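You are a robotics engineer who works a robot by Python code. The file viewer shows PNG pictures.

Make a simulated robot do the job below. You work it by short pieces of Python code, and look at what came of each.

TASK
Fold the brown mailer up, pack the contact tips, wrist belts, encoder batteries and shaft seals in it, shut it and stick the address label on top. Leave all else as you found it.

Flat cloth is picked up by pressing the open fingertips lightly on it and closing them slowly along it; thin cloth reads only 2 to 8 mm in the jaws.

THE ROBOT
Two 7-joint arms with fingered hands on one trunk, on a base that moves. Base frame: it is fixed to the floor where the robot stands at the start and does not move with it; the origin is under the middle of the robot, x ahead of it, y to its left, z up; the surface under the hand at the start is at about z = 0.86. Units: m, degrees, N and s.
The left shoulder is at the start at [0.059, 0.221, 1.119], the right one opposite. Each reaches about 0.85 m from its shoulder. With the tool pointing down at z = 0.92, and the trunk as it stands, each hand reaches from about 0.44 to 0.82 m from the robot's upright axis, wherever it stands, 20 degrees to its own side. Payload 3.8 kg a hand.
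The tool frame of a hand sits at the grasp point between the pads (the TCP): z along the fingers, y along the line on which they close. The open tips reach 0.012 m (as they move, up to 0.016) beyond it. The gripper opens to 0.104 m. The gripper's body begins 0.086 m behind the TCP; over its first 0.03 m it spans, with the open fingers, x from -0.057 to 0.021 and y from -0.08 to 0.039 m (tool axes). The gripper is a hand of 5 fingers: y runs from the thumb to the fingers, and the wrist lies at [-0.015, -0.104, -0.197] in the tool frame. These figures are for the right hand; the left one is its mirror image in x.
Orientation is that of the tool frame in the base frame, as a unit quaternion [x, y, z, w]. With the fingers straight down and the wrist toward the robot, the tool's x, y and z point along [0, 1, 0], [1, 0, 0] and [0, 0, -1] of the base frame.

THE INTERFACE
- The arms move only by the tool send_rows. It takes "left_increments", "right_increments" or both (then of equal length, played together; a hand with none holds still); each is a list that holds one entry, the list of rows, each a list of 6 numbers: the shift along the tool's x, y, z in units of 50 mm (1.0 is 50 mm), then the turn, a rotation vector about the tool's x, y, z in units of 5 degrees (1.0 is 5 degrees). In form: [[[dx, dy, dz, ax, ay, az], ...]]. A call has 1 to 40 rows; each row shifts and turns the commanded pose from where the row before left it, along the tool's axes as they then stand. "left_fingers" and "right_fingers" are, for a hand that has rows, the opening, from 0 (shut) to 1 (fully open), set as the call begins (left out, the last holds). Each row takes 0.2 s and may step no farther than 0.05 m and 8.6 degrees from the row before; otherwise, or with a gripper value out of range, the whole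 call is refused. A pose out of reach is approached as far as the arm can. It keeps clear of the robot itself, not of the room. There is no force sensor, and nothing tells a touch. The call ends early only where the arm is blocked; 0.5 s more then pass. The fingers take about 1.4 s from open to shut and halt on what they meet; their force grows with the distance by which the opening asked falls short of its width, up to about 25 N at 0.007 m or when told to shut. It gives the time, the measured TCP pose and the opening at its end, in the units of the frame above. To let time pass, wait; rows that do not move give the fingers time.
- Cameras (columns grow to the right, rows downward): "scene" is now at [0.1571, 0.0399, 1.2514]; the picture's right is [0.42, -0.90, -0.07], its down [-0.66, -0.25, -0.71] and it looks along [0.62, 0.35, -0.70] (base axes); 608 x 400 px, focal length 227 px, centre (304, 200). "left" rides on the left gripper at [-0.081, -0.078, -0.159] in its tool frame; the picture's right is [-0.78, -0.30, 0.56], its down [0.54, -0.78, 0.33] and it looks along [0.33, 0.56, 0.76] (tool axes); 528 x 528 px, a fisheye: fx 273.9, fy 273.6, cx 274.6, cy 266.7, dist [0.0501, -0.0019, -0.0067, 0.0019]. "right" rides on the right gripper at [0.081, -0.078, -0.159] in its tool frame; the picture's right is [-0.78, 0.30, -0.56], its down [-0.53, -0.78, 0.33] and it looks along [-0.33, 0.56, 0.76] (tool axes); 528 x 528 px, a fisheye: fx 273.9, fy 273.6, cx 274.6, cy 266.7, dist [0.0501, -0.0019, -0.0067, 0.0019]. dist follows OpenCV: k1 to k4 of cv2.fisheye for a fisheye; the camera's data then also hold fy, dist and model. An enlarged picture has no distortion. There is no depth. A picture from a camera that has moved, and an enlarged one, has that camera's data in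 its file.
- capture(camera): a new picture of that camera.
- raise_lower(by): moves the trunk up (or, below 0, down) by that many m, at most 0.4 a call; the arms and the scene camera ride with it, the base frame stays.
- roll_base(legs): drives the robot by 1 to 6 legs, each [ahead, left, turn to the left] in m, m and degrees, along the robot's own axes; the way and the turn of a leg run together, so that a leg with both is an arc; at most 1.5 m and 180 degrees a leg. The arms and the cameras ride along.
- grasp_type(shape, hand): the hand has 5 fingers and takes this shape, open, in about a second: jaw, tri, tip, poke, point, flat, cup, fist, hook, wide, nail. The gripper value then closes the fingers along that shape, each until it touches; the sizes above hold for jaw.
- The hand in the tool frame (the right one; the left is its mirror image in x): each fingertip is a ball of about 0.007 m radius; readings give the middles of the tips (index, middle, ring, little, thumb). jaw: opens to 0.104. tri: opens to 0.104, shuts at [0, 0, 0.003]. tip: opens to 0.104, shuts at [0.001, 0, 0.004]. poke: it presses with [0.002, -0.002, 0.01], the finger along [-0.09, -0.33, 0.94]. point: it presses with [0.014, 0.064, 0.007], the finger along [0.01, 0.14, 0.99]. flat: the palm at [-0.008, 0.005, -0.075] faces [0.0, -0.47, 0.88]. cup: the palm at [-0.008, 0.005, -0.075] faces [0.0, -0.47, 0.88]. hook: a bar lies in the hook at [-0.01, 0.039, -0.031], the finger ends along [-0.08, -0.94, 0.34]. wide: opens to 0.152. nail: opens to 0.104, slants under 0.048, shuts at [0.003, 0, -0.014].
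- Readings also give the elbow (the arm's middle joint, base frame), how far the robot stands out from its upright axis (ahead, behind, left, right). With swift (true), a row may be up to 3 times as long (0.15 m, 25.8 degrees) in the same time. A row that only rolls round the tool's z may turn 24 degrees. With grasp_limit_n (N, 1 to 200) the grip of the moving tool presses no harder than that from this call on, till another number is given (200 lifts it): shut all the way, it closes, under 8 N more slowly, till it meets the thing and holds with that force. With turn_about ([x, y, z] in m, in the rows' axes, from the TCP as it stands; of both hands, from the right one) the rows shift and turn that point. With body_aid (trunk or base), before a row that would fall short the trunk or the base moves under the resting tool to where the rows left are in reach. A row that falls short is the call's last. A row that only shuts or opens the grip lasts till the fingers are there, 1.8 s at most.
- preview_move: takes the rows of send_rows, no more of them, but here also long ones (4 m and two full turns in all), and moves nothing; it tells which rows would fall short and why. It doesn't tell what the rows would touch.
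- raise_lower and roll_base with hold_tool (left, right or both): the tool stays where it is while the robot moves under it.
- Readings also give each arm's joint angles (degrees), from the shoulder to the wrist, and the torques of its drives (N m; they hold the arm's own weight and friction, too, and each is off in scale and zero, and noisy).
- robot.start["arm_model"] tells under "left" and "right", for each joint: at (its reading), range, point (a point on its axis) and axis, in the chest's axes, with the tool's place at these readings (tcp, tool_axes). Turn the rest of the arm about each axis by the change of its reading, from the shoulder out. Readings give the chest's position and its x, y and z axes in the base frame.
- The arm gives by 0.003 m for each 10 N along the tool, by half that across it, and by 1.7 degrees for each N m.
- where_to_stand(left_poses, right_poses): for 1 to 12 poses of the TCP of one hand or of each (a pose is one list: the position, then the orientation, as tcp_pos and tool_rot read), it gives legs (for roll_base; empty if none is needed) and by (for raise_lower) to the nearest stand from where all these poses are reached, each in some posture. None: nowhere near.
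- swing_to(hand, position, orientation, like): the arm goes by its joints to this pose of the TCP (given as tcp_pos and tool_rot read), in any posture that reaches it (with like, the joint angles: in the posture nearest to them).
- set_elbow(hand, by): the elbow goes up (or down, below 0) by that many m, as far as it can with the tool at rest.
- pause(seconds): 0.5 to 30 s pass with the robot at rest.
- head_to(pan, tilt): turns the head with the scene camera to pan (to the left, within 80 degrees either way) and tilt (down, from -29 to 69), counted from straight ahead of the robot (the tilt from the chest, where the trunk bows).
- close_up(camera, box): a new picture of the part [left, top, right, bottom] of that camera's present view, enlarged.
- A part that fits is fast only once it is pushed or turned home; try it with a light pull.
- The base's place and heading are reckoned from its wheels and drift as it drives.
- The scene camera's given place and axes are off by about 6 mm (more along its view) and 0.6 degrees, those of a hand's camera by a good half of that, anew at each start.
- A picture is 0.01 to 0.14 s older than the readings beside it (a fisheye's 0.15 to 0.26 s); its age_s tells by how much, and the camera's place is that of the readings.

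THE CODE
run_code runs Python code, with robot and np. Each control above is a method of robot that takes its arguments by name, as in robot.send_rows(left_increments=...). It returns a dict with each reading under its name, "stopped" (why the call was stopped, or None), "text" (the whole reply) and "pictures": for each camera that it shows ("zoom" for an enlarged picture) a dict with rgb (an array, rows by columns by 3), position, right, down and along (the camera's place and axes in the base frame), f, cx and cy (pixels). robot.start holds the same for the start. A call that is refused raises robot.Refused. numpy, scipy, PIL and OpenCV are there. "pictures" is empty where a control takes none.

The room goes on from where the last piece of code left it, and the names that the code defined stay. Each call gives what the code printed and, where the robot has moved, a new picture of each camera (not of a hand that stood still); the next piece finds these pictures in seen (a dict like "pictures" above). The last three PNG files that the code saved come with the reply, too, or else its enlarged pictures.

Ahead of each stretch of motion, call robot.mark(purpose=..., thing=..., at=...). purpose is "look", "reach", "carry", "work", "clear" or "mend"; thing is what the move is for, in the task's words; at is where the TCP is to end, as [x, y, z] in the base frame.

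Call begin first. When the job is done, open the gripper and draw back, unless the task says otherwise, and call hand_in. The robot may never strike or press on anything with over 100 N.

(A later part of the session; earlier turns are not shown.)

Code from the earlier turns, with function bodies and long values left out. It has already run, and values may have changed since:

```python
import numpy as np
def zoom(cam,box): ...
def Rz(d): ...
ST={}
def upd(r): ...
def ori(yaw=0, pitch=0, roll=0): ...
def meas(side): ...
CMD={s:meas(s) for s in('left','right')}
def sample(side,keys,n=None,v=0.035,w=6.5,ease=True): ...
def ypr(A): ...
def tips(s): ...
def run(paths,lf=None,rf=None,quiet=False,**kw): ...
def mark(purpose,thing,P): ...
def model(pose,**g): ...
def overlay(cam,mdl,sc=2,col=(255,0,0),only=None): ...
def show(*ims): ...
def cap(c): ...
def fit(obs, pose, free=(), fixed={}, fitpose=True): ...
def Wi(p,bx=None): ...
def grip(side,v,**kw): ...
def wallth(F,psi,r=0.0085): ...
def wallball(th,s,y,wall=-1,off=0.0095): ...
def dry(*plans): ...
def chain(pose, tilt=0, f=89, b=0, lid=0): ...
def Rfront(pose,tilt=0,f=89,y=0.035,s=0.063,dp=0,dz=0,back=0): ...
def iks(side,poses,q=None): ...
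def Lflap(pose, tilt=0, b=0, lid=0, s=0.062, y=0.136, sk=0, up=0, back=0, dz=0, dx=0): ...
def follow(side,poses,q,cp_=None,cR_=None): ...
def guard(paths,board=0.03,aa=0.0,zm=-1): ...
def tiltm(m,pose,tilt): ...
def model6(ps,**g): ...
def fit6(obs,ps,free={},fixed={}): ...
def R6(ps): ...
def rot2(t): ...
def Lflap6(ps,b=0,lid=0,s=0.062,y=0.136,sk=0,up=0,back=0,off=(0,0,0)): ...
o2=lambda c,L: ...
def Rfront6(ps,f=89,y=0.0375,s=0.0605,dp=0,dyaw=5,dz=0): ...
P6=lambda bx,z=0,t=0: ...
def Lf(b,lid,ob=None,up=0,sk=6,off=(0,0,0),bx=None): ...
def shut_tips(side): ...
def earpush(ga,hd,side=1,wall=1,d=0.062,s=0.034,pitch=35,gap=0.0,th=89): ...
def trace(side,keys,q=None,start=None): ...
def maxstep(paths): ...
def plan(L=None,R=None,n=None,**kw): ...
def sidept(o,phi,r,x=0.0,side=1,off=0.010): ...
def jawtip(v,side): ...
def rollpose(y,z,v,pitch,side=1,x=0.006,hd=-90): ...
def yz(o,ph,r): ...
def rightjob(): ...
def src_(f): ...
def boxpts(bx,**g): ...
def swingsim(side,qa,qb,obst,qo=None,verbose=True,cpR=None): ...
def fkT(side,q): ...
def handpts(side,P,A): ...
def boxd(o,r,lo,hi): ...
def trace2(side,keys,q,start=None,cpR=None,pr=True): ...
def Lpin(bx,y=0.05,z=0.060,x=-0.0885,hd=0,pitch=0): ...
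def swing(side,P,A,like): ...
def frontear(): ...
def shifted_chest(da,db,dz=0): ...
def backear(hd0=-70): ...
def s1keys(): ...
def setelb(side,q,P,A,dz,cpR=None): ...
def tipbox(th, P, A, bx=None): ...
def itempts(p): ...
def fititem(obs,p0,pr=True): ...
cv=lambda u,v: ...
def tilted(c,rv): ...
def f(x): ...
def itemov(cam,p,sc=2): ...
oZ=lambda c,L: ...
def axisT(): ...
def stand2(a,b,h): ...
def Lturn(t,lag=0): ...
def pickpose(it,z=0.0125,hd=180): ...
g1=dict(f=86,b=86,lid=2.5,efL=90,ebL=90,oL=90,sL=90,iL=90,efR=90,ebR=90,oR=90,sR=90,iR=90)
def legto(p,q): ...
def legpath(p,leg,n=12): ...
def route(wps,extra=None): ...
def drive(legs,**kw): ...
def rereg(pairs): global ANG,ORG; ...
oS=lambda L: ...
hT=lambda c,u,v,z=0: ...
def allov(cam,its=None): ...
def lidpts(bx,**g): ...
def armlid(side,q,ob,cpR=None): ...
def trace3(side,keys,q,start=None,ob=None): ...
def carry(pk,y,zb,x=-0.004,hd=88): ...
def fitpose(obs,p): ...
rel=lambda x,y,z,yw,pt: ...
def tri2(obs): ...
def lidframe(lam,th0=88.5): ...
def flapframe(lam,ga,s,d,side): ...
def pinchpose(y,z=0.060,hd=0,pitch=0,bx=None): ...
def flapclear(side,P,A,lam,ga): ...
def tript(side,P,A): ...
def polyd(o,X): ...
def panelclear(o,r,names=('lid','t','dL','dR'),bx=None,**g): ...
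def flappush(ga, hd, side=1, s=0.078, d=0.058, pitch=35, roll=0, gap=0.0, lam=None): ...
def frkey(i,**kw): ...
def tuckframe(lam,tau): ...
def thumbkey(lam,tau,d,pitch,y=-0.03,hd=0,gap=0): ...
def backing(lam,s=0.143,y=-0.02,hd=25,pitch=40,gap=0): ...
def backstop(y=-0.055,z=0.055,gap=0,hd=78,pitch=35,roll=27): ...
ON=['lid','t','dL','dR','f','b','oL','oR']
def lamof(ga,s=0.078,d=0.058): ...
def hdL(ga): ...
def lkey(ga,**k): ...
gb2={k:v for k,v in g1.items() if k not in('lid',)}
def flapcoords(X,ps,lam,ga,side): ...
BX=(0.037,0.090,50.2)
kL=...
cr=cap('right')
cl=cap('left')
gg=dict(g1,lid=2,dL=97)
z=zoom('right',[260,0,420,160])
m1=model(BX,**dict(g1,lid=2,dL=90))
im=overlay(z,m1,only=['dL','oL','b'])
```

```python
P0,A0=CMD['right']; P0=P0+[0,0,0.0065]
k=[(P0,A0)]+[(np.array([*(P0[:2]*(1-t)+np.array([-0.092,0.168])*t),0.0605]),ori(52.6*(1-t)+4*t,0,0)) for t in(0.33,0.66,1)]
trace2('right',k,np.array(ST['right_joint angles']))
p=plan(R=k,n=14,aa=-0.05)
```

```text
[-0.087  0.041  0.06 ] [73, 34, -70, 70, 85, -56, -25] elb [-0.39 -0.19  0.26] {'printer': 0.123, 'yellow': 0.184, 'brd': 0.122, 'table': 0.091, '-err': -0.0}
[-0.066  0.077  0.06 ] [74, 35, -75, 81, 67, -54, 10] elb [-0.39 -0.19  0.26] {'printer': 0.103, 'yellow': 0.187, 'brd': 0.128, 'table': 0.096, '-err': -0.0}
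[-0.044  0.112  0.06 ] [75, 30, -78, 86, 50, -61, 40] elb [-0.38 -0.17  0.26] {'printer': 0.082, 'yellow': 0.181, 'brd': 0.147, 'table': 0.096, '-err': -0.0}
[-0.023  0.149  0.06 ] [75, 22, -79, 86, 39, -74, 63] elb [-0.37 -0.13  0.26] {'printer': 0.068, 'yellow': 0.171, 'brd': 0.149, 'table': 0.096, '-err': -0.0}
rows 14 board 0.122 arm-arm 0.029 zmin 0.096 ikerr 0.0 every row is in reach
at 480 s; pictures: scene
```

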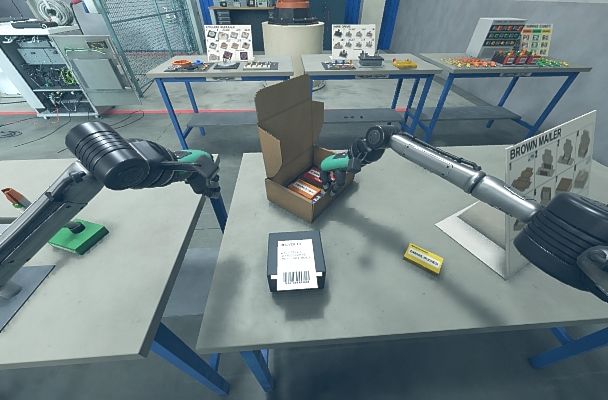

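```python
mark('carry','brown mailer',k[-1][0])
r=run(p)
Pm,Am=meas('right'); h=ypr(Am)[0]
BX=(*(Pm-Rz(h)@np.array([-0.0875,0.041,0]))[:2],h); print(BX)
cr=cap('right'); cl=cap('left'); gg=dict(g1,lid=2,dL=91)
show(overlay(cr,model(BX,**gg),only=ON),overlay(cl,model(BX,**gg),only=ON))
```

```text
left tri p [-0.1691  0.3308  0.1709] ypr [-10.4  10.2   0.1] err mm [0.9 0.8 0.9] deg 0.5 gap 0.0003 q [41.7, 46.6, -31.5, 125.9, 37.0, -83.3, 38.1] elb [-0.49   0.59   0.192]
right jaw p [-0.0908  0.1675  0.0606] ypr [ 4.1  0.2 -0. ] err mm [ 1.2 -0.5  0.1] deg 0.2 gap 0.0 q [75.1, 22.1, -79.7, 86.8, 39.0, -73.1, 63.4] elb [-0.37  -0.133  0.258]
(np.float64(-0.0006373581714421983), np.float64(0.13282778738261963), np.float64(4.1))
at 483 s; pictures: scene, right, v262.png, v263.png
```

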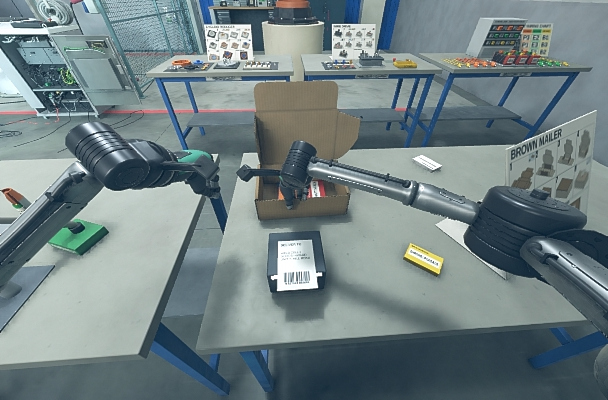

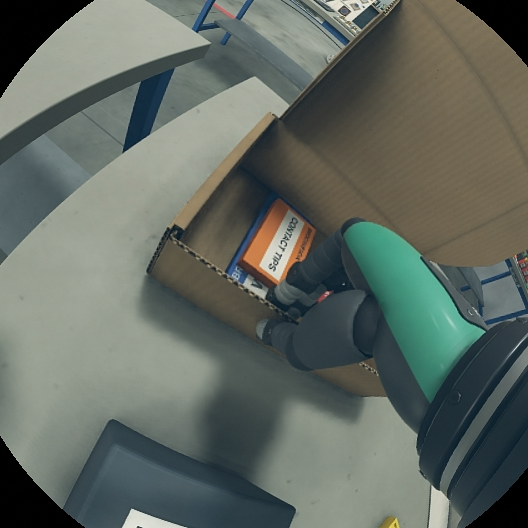

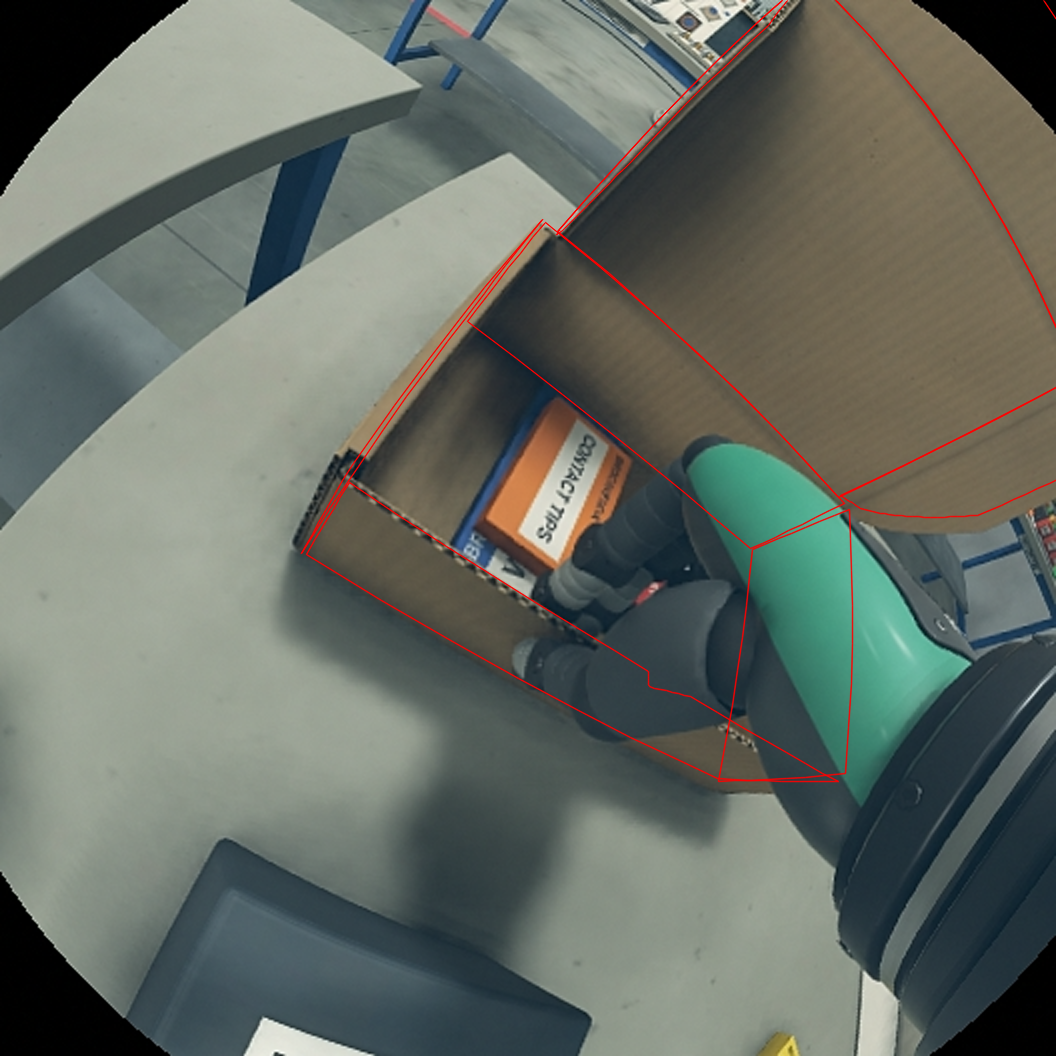

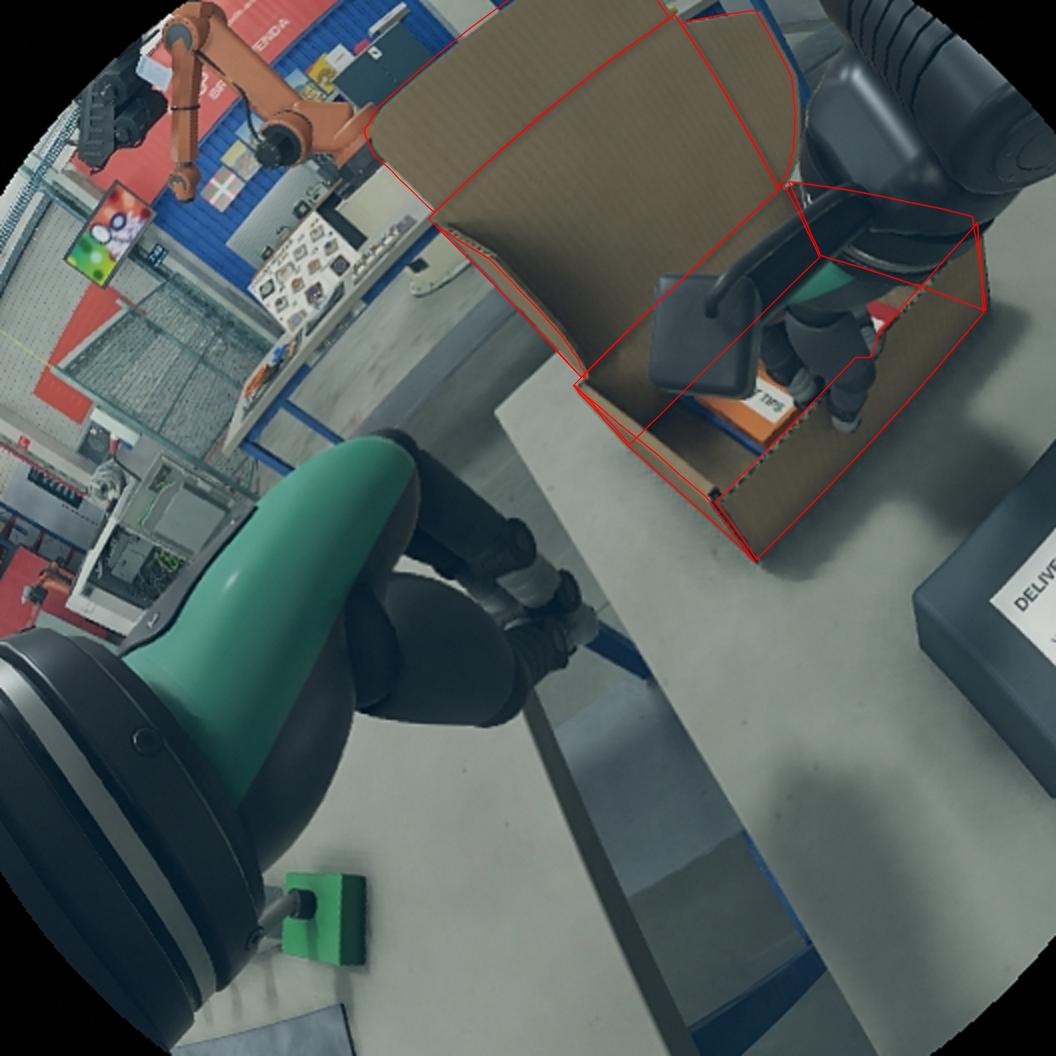

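```python
ps,g=fit(o2(cl,[('lid',3,668,15),('dR',5,762,12),('lid',2,432,212),('f',2,718,500),('f',6,980,226),('base',1,755,559)])+o2(cr,[('f',2,348,476),('dL',0,565,238),('base',0,724,790)]),BX,{'lid':2.5},fixed=dict(gb2,dL=91))
BX=ps; BXa=BX; BXD=(-0.015,0.195,-42)
BX=BXD; wait=frkey(0,gap=0.022,d=0.125); BX=BXa; print(wait[0],ypr(wait[1]))
P0,A0=CMD['right']
kR=[(P0+[0,0,0.03],A0),(P0+[-0.01,-0.04,0.085],ori(6,5,3)),(np.array([-0.11,0.0,0.165]),ori(14,12,12)),wait]
kL=[(CMD['left'][0]+[0.01,-0.02,0],CMD['left'][1]),(np.array([-0.13,0.23,0.16]),ori(-4,6)),pinchpose(-0.04,0.125,hd=-2),pinchpose(-0.04,0.09),pinchpose(-0.04,0.060)]
trace2('right',kR,np.array(ST['right_joint angles'])); trace2('left',kL,np.array(ST['left_joint angles']))
pR=sample('right',kR,n=11); pL=sample('left',kL,n=13)
pR=pR+[pR[-1]]*6; pL=[CMD['left']]*4+pL
p=guard({'left':pL,'right':pR},aa=-0.05)
print([round(panelclear(*tript('right',*k),lid=2,dL=91)*1000) for k in pR])
```

```text
pose [-0.0027  0.1302  2.7496] {'f': 86.0, 'b': 86.0, 'efL': 90.0, 'ebL': 90.0, 'oL': 90.0, 'sL': 90.0, 'iL': 90.0, 'efR': 90.0, 'ebR': 90.0, 'oR': 90.0, 'sR': 90.0, 'iR': 90.0, 'dL': 91.0, 'lid': -2.5} res mm [4.  5.1 1.2 1.6 3.2 1.3 1.8 2.3 5. ]
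[-0.0813 -0.0785  0.1594] [20. 15. 18.]
[-0.087  0.042  0.09 ] [77, 22, -78, 88, 41, -76, 63] elb [-0.37 -0.14  0.27] {'printer': 0.071, 'yellow': 0.176, 'brd': 0.157, 'table': 0.103, '-err': -0.0}
[-0.099  0.003  0.146] [79, 34, -74, 101, 43, -75, 62] elb [-0.38 -0.19  0.28] {'printer': 0.091, 'yellow': 0.188, 'brd': 0.149, 'table': 0.139, '-err': -0.0}
[-0.113 -0.125  0.165] [72, 63, -66, 111, 60, -51, 44] elb [-0.48 -0.3   0.3 ] {'printer': 0.111, 'yellow': 0.191, 'brd': 0.148, 'table': 0.182, '-err': -0.0}
[-0.089 -0.205  0.159] [68, 68, -64, 97, 90, -39, 11] elb [-0.51 -0.31  0.3 ] {'printer': 0.164, 'yellow': 0.171, 'brd': 0.044, 'table': 0.181, '-err': -0.0}
[-0.148  0.187  0.17 ] [45, 42, -35, 123, 34, -85, 39] elb [-0.47  0.57  0.19] {'printer': 0.123, 'yellow': 0.429, 'brd': 0.492, 'table': 0.202, '-err': -0.0}
[-0.122  0.106  0.16 ] [55, 25, -46, 109, 24, -94, 46] elb [-0.41  0.49  0.19] {'printer': 0.099, 'yellow': 0.358, 'brd': 0.393, 'table': 0.166, '-err': -0.0}
[-0.088 -0.04   0.125] [65, -3, -55, 74, 17, -90, 53] elb [-0.38  0.35  0.22] {'printer': 0.1, 'yellow': 0.239, 'brd': 0.234, 'table': 0.14, '-err': -0.0}
[-0.088 -0.04   0.09 ] [62, -3, -56, 73, 15, -88, 56] elb [-0.38  0.35  0.21] {'printer': 0.088, 'yellow': 0.222, 'brd': 0.231, 'table': 0.125, '-err': -0.0}
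[-0.088 -0.04   0.06 ] [60, -2, -58, 71, 14, -84, 57] elb [-0.39  0.35  0.2 ] {'printer': 0.072, 'yellow': 0.196, 'brd': 0.231, 'table': 0.095, '-err': -0.0}
rows 17 board 0.044 arm-arm 0.027 zmin 0.095 ikerr 0.0001 every row is in reach
[91, 96, 115, 138, 159, 164, 168, 168, 162, 155, 150, 150, 150, 150, 150, 150, 150]
at 483 s; pictures: scene
```

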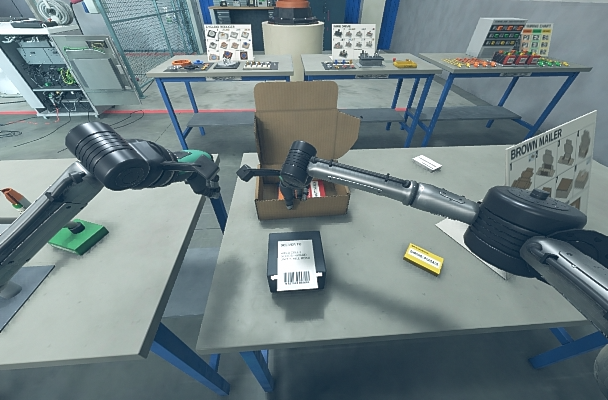

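```python
mark('clear','brown mailer',wait[0])
r=upd(robot.grasp_type(shape='jaw',hand='left'))
r=grip('right',0.4)
mark('reach','brown mailer',kL[-1][0])
r=run(p,lf=0.42,rf=0.4)
cr=cap('right'); cl=cap('left'); gg=dict(g1,lid=0,dL=91)
show(overlay(cr,model(BX,**gg),only=ON),overlay(cl,model(BX,**gg),only=ON))
print(np.round([Wi(x) for x in tips('left')],3))
```

```text
left jaw p [-0.0917  0.085   0.0613] ypr [2.6 0.1 0.2] err mm [-2.6 -1.   1.3] deg 0.3 gap 0.0436 q [62.4, -0.8, -61.3, 71.6, 17.0, -84.2, 59.2] elb [-0.383  0.364  0.201]
right jaw p [-0.0818 -0.0782  0.1586] ypr [19.9 15.1 17.8] err mm [-0.4  0.3 -0.8] deg 0.2 gap 0.0387 q [69.0, 67.9, -64.7, 96.7, 89.4, -38.6, 11.7] elb [-0.509 -0.311  0.301]
[[-0.064 -0.047  0.057]
 [-0.062 -0.029  0.057]
 [-0.062 -0.013  0.061]
 [-0.059  0.001  0.073]
 [-0.121 -0.04   0.059]]
at 490 s; pictures: scene, right, left, v264.png, v265.png
```

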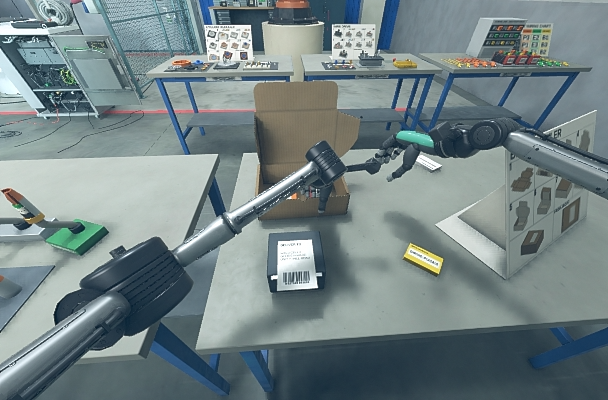

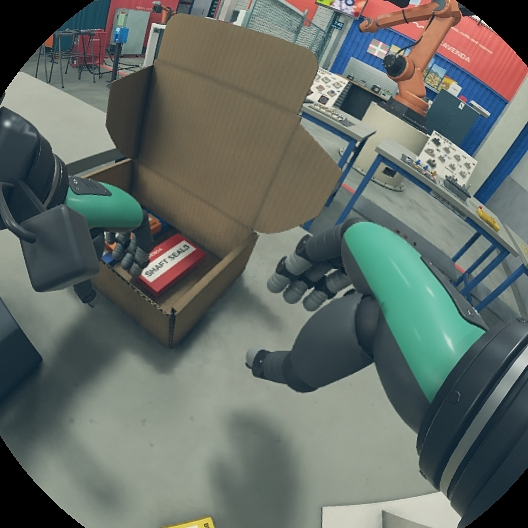

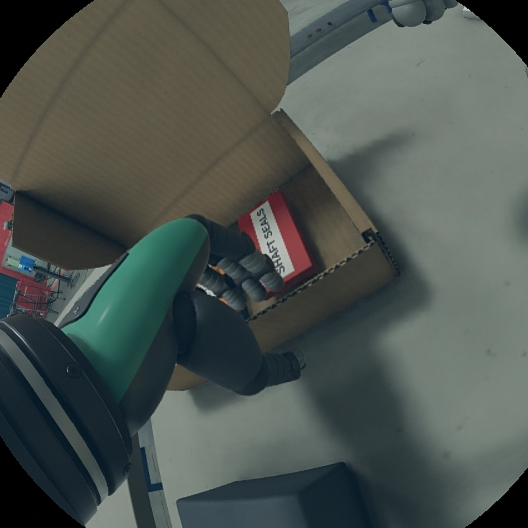

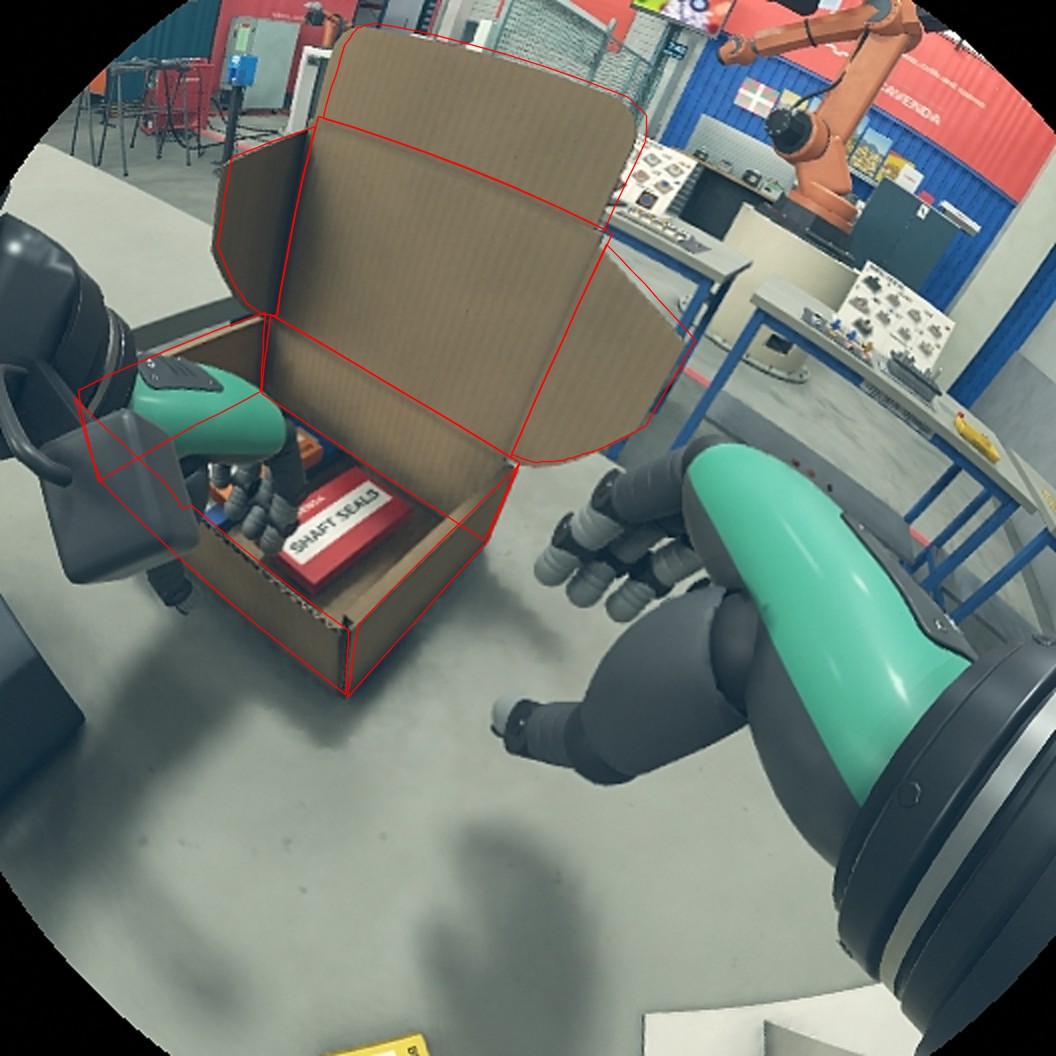

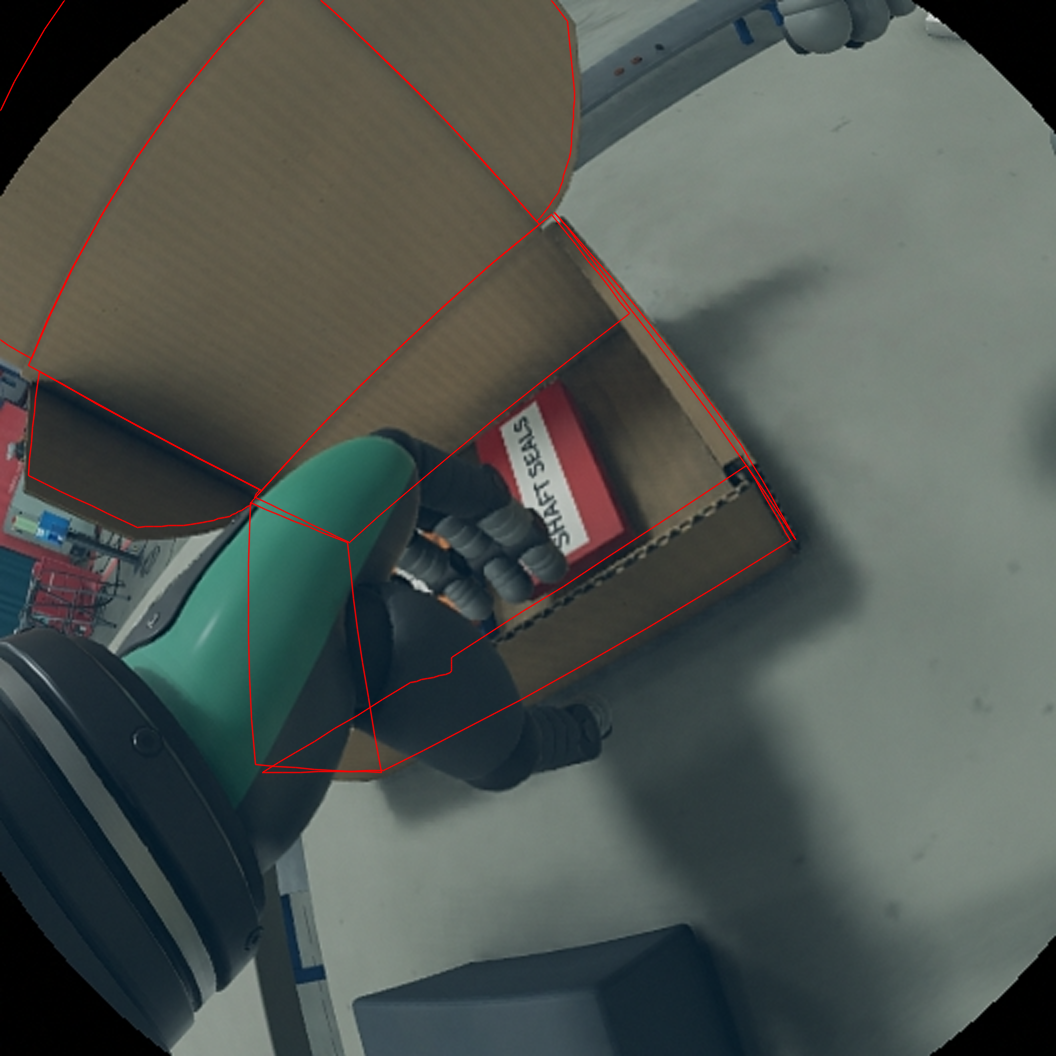

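```python
P0,A0=CMD['left']; Pe,Ae=pinchpose(-0.04,0.0605,bx=BXD)
ts=(0.33,0.66,1)
k=[(P0*(1-t)+Pe*t,ori(2.75*(1-t)-42*t,0,0)) for t in ts]
cl_=[]
for t in np.linspace(0,1,8):
    h=2.75*(1-t)-42*t; Pp=P0*(1-t)+Pe*t; bx=(*(Pp-Rz(h)@np.array([-0.0885,-0.04,0]))[:2],h)
    o,rr=tript('right',*CMD['right']); o=np.vstack([o,CMD['right'][0]]); rr=np.r_[rr,0.02]
    cl_.append(round(panelclear(o,rr,bx=bx,lid=0,dL=91)*1000))
print(cl_)
assert min(cl_)>20
r=upd(robot.grasp_type(shape='tri',hand='right'))
mark('carry','brown mailer',Pe)
r=run({'left':[CMD['left']],'right':[CMD['right']]},lf=0.0,rf=0.0,quiet=True)
pL=[CMD['left']]*2+sample('left',k,n=14)
r=run(guard({'left':pL}))
Pm,Am=meas('left'); h=ypr(Am)[0]
BX=(*(Pm-Rz(h)@np.array([-0.0885,-0.04,0]))[:2],h); print(BX)
cr=cap('right'); cl=cap('left'); gg=dict(g1,lid=0,dL=91)
show(overlay(cr,model(BX,**gg),only=ON),overlay(cl,model(BX,**gg),only=ON))
```

```text
[154, 136, 117, 98, 76, 57, 48, 50]
rows 16 board 0.233 arm-arm 0.062 zmin 0.095 ikerr 0.0 every row is in reach
left jaw p [-0.1094  0.2244  0.0609] ypr [-42.1   0.1   0.2] err mm [-1.8 -0.1  0.4] deg 0.2 gap 0.0 q [56.5, 30.6, -53.4, 91.1, 54.7, -66.1, 3.9] elb [-0.422  0.521  0.201]
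right tri p [-0.0815 -0.0783  0.1582] ypr [19.9 15.1 17.8] err mm [-0.2  0.2 -1.2] deg 0.2 gap 0.0022 q [69.0, 67.8, -64.8, 96.7, 89.4, -38.6, 11.6] elb [-0.509 -0.311  0.301]
(np.float64(-0.016886046935597226), np.float64(0.19478584874514066), np.float64(-42.1))
at 501 s; pictures: scene, right, left, v266.png, v267.png
```

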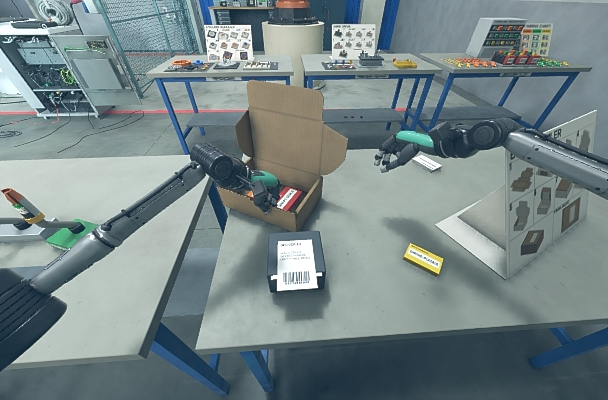

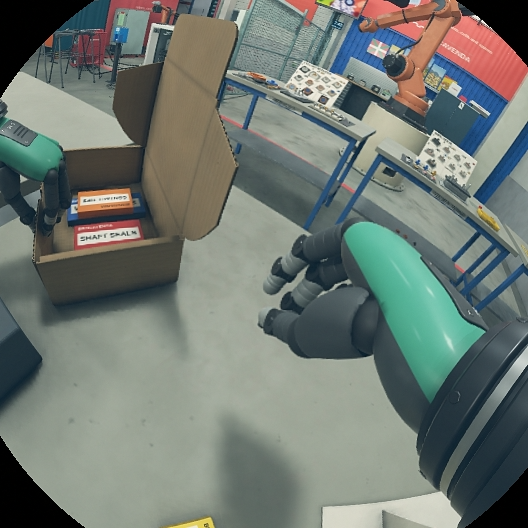

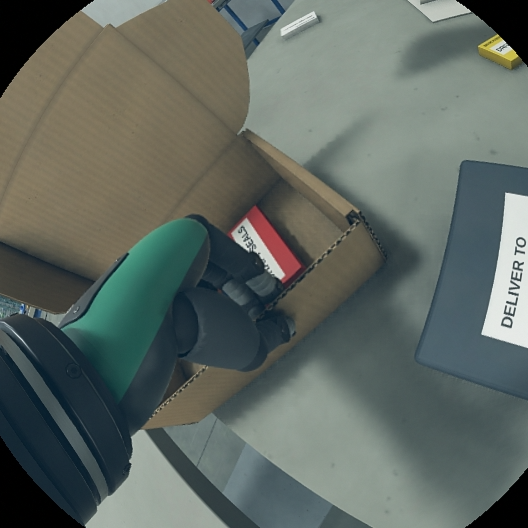

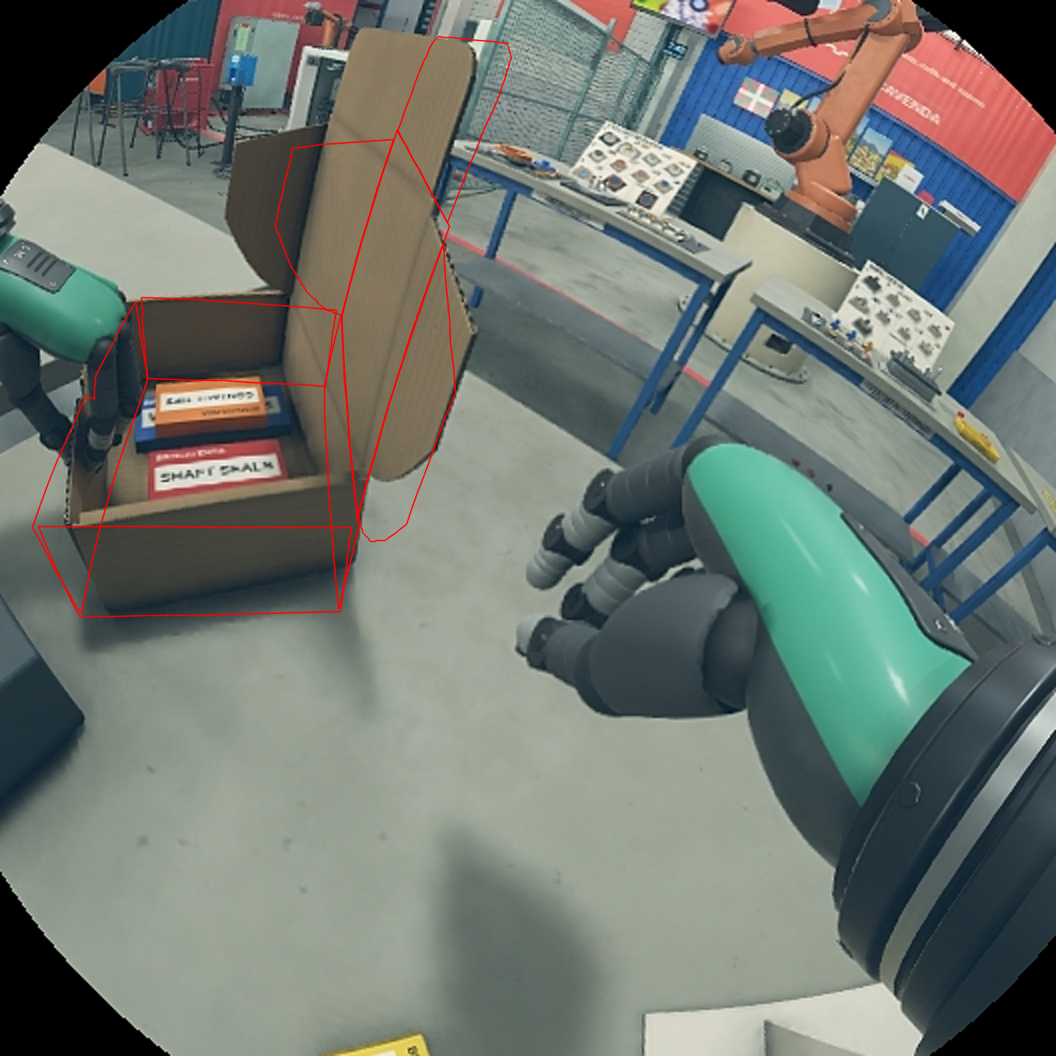

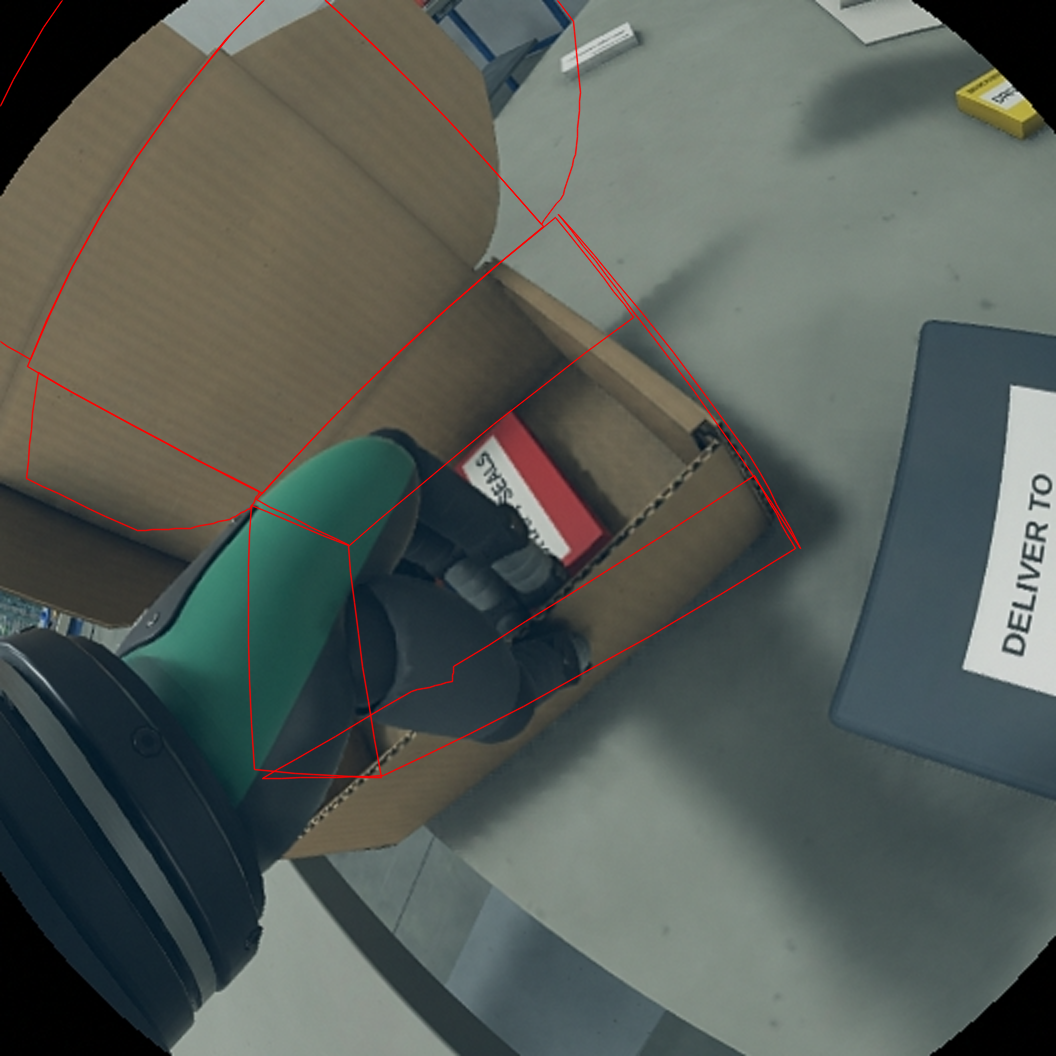

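```python
ps,g=fit(o2(cl,[('lid',3,218,48),('f',6,722,440),('dR',0,476,270)])+o2(cr,[('dR',5,473,327),('dL',5,236,143),('lid',2,328,124),('lid',3,433,208),('f',6,68,522),('dR',0,366,472),('dL',0,287,294)]),(-0.015,0.215,-28),{'lid':0},fixed=dict(gb2,dL=91))
BX=ps
show(overlay(cr,model(BX,**g),only=ON),overlay(cl,model(BX,**g),only=ON))
print(np.round(model(BX,**g)['base'],3)); print(ST['right_fingertips']); print(Wi(meas('left')[0]))
```

```text
pose [ -0.0161   0.2186 -29.1967] {'f': 86.0, 'b': 86.0, 'efL': 90.0, 'ebL': 90.0, 'oL': 90.0, 'sL': 90.0, 'iL': 90.0, 'efR': 90.0, 'ebR': 90.0, 'oR': 90.0, 'sR': 90.0, 'iR': 90.0, 'dL': 91.0, 'lid': 2.5} res mm [ 0.7  1.   0.6  3.4  3.6 10.5  5.1  5.7  3.9  5.7]
[[-0.152  0.15   0.003]
 [-0.029  0.37   0.003]
 [ 0.12   0.287  0.003]
 [-0.003  0.067  0.003]]
[[0.0077, 0.0221, 0.0046], [-0.0092, 0.0003, 0.0015], [-0.0246, -0.0064, -0.0556], [-0.0359, -0.0089, -0.0616], [0.0032, 0.0, 0.0025]]
[-0.0842 -0.0404  0.0609]
at 501 s; pictures: v268.png, v269.png
```

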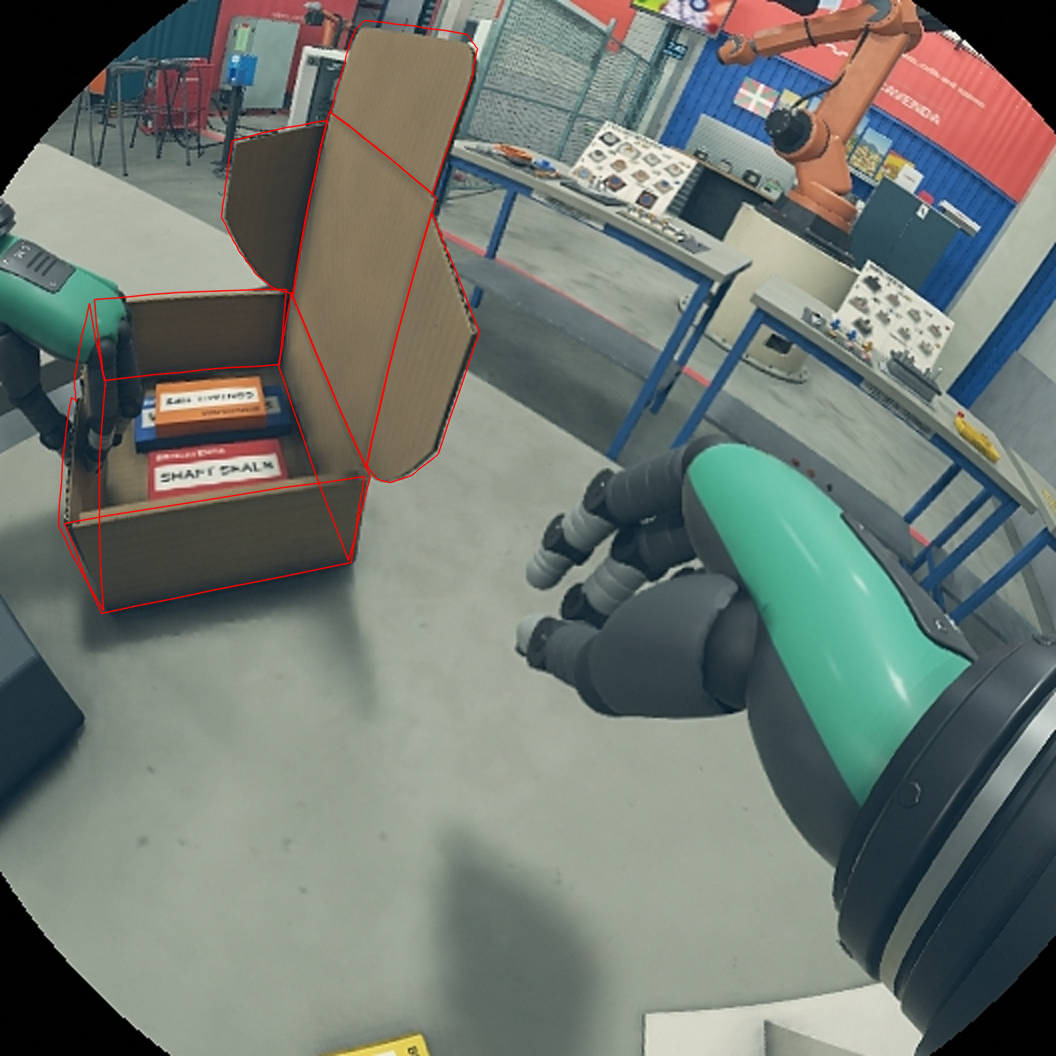

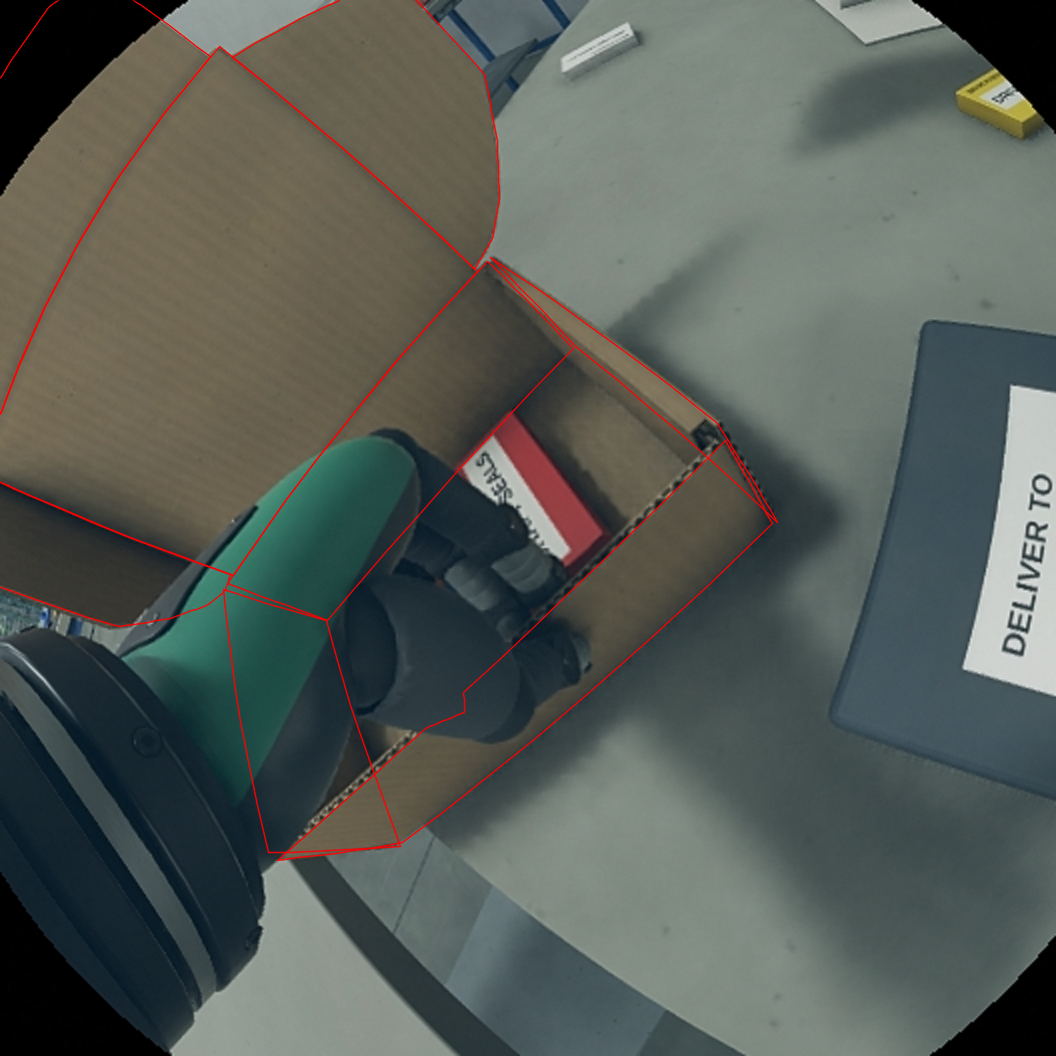

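```python
LAM0=-1.0
def frk(ga,hd,p,ro,**kw): return flappush(ga,-hd,-1,pitch=p,roll=-ro,**kw)
kR=[frk(0,54,15,18,gap=0.022,d=0.10),frk(0,58,15,18,gap=0.010,d=0.054)]
trace2('right',kR,np.array(ST['right_joint angles']))
p=plan(R=kR,n=6)
print([round(panelclear(*tript('right',*k),lid=2,dL=91)*1000) for k in p['right']],[np.round(Wi(k[0]),3).tolist() for k in p['right']])
mark('reach','brown mailer',kR[-1][0])
r=run(p,rf=0.06)
print(ST['right_fingertips']); print(np.round([Wi(x) for x in tips('right')],3))
cr=cap('right'); show(overlay(cr,model(BX,**g),only=ON))
```

```text
[ 0.131 -0.219  0.162] [74, 49, -64, 75, 93, -44, -1] elb [-0.43 -0.26  0.29] {'printer': 0.22, 'yellow': 0.184, 'brd': 0.048, 'table': 0.181, '-err': -0.0}
[ 0.119 -0.175  0.162] [76, 42, -65, 70, 94, -46, -3] elb [-0.41 -0.23  0.28] {'printer': 0.227, 'yellow': 0.213, 'brd': 0.06, 'table': 0.183, '-err': -0.0}
rows 6 board 0.043 arm-arm 0.201 zmin 0.182 ikerr 0.0 every row is in reach
[72, 58, 45, 35, 24, 8] [[0.104, -0.277, 0.16], [0.119, -0.258, 0.161], [0.129, -0.235, 0.162], [0.131, -0.213, 0.162], [0.126, -0.192, 0.162], [0.119, -0.175, 0.162]]
left jaw p [-0.1094  0.2243  0.0608] ypr [-42.1   0.    0.3] err mm [-1.9 -0.1  0.3] deg 0.3 gap 0.0 q [56.5, 30.6, -53.4, 91.1, 54.7, -66.0, 3.8] elb [-0.422  0.521  0.201]
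right tri p [0.0017 0.0094 0.1628] ypr [28.6 15.  17.9] err mm [-0.6  1.4  1.1] deg 0.2 gap 0.0048 q [74.8, 42.2, -63.2, 70.5, 92.3, -46.2, -3.1] elb [-0.409 -0.229  0.283]
[[0.0085, 0.0103, 0.0041], [-0.0086, 0.0097, 0.0044], [-0.0246, -0.0064, -0.0556], [-0.0359, -0.0089, -0.0616], [0.0004, -0.0114, 0.0041]]
[[ 0.116 -0.16   0.164]
 [ 0.13  -0.169  0.159]
 [ 0.14  -0.212  0.205]
 [ 0.148 -0.222  0.206]
 [ 0.11  -0.181  0.156]]
at 502 s; pictures: scene, right, v270.png
```

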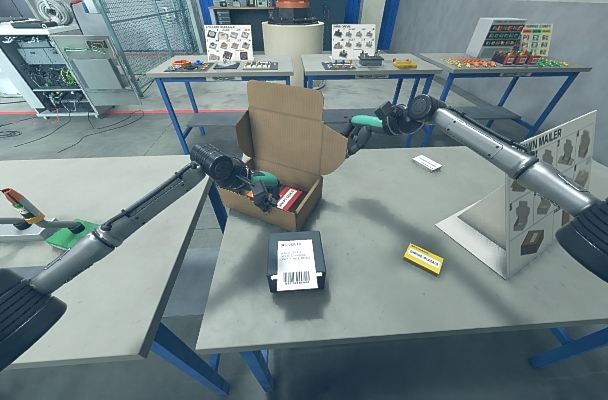

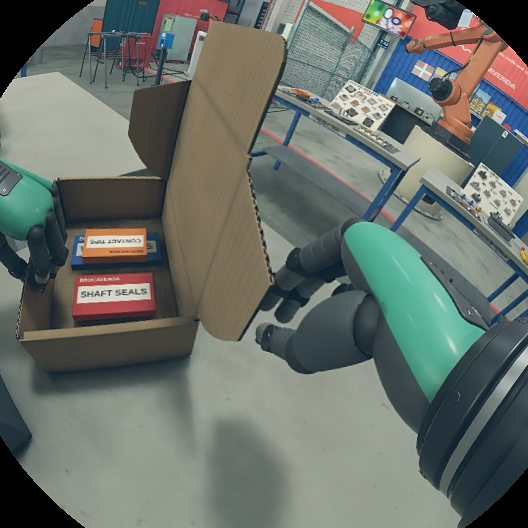

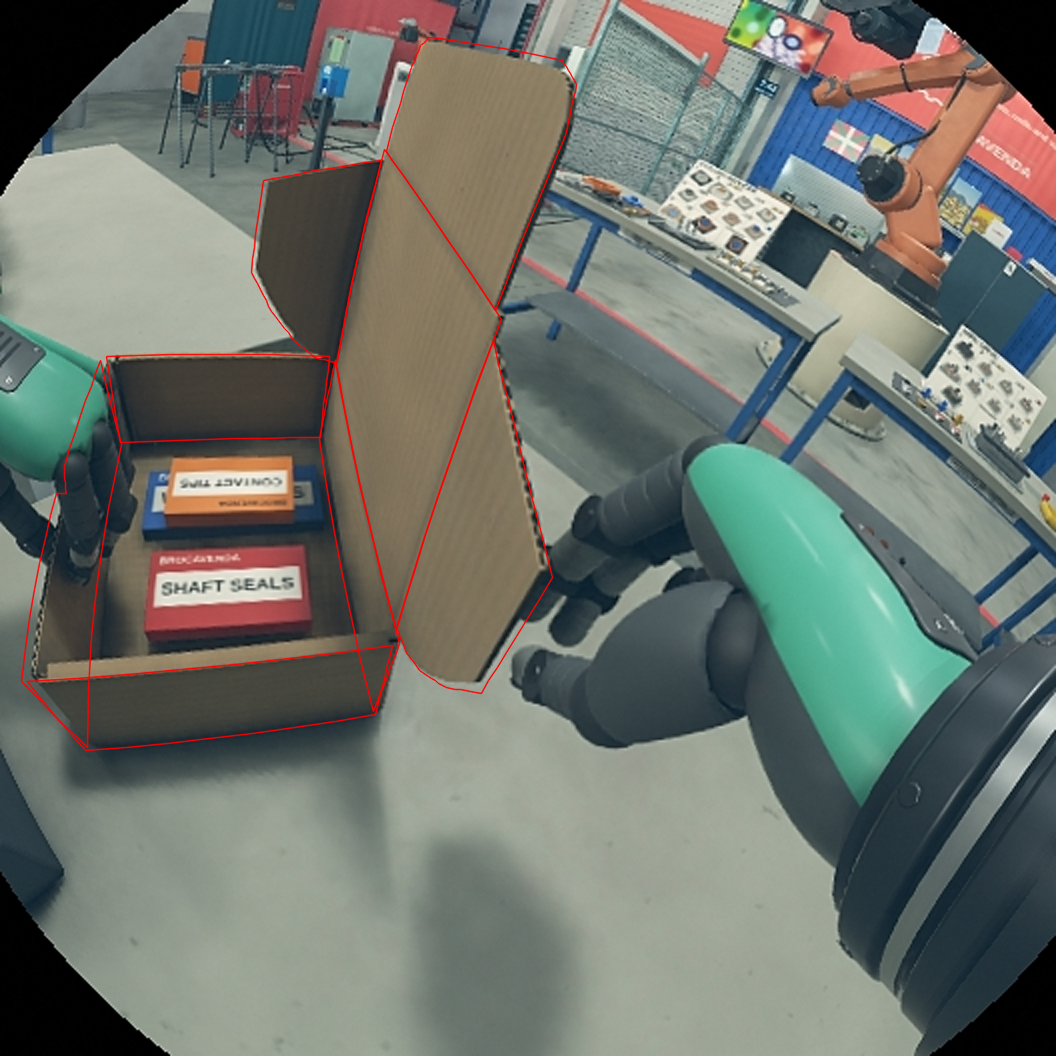

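```python
_st=shut_tips
def shut_tips(side):
    return np.array([[0.0085,0.0103,0.0041],[-0.0086,0.0097,0.0044],[0.0004,-0.0114,0.0041]]) if side=='right' else _st(side)
BXs=BX; Pp=meas('left')[0]; rel=Wi(Pp)*[1,1,0]
def rotbx(h): return (*(Pp-Rz(h)@rel)[:2],h)
kR=[]
for h,ga,hd in((-29.2,0,63),(-30,7,66),(-36,12,67),(-42,15,66)):
    BX=rotbx(h); kR.append(frk(ga,hd,15,18,d=0.047,lam=LAM0+ga*0.55))
print(BX)
trace2('right',kR,np.array(ST['right_joint angles']))
mark('work','brown mailer',kR[-1][0])
r=run(plan(R=kR,n=9))
cr=cap('right'); cl=cap('left'); gg=dict(g1,lid=2.5+LAM0+8,dL=91,dR=15)
show(overlay(cr,model(BX,**gg),only=ON),overlay(cl,model(BX,**gg),only=ON))
```

```text
(np.float64(-0.019734369301729365), np.float64(0.19810870491382648), -42)
[ 0.132 -0.114  0.165] [75, 39, -62, 66, 96, -49, -10] elb [-0.4  -0.21  0.28] {'printer': 0.224, 'yellow': 0.205, 'brd': 0.077, 'table': 0.184, '-err': -0.0}
[ 0.121 -0.127  0.164] [74, 41, -61, 71, 98, -50, -11] elb [-0.41 -0.23  0.28] {'printer': 0.209, 'yellow': 0.205, 'brd': 0.079, 'table': 0.185, '-err': -0.0}
[ 0.103 -0.154  0.162] [72, 50, -63, 85, 91, -45, 3] elb [-0.44 -0.26  0.28] {'printer': 0.185, 'yellow': 0.21, 'brd': 0.079, 'table': 0.183, '-err': -0.0}
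[ 0.085 -0.174  0.161] [71, 57, -66, 97, 78, -41, 22] elb [-0.46 -0.28  0.29] {'printer': 0.165, 'yellow': 0.204, 'brd': 0.089, 'table': 0.182, '-err': -0.0}
rows 9 board 0.079 arm-arm 0.168 zmin 0.182 ikerr 0.0 every row is in reach
left jaw p [-0.1095  0.2248  0.0609] ypr [-42.4   0.1   0.2] err mm [-2.   0.3  0.4] deg 0.4 gap 0.0 q [56.5, 30.6, -53.4, 91.1, 54.8, -66.1, 3.6] elb [-0.422  0.521  0.201]
right tri p [-0.0724  0.012   0.1618] ypr [23.7 15.3 18. ] err mm [ 0.5 -0.1  1.1] deg 0.4 gap 0.007 q [72.7, 57.5, -67.9, 97.2, 78.8, -40.3, 22.3] elb [-0.465 -0.282  0.291]
at 505 s; pictures: scene, right, v271.png, v272.png
```

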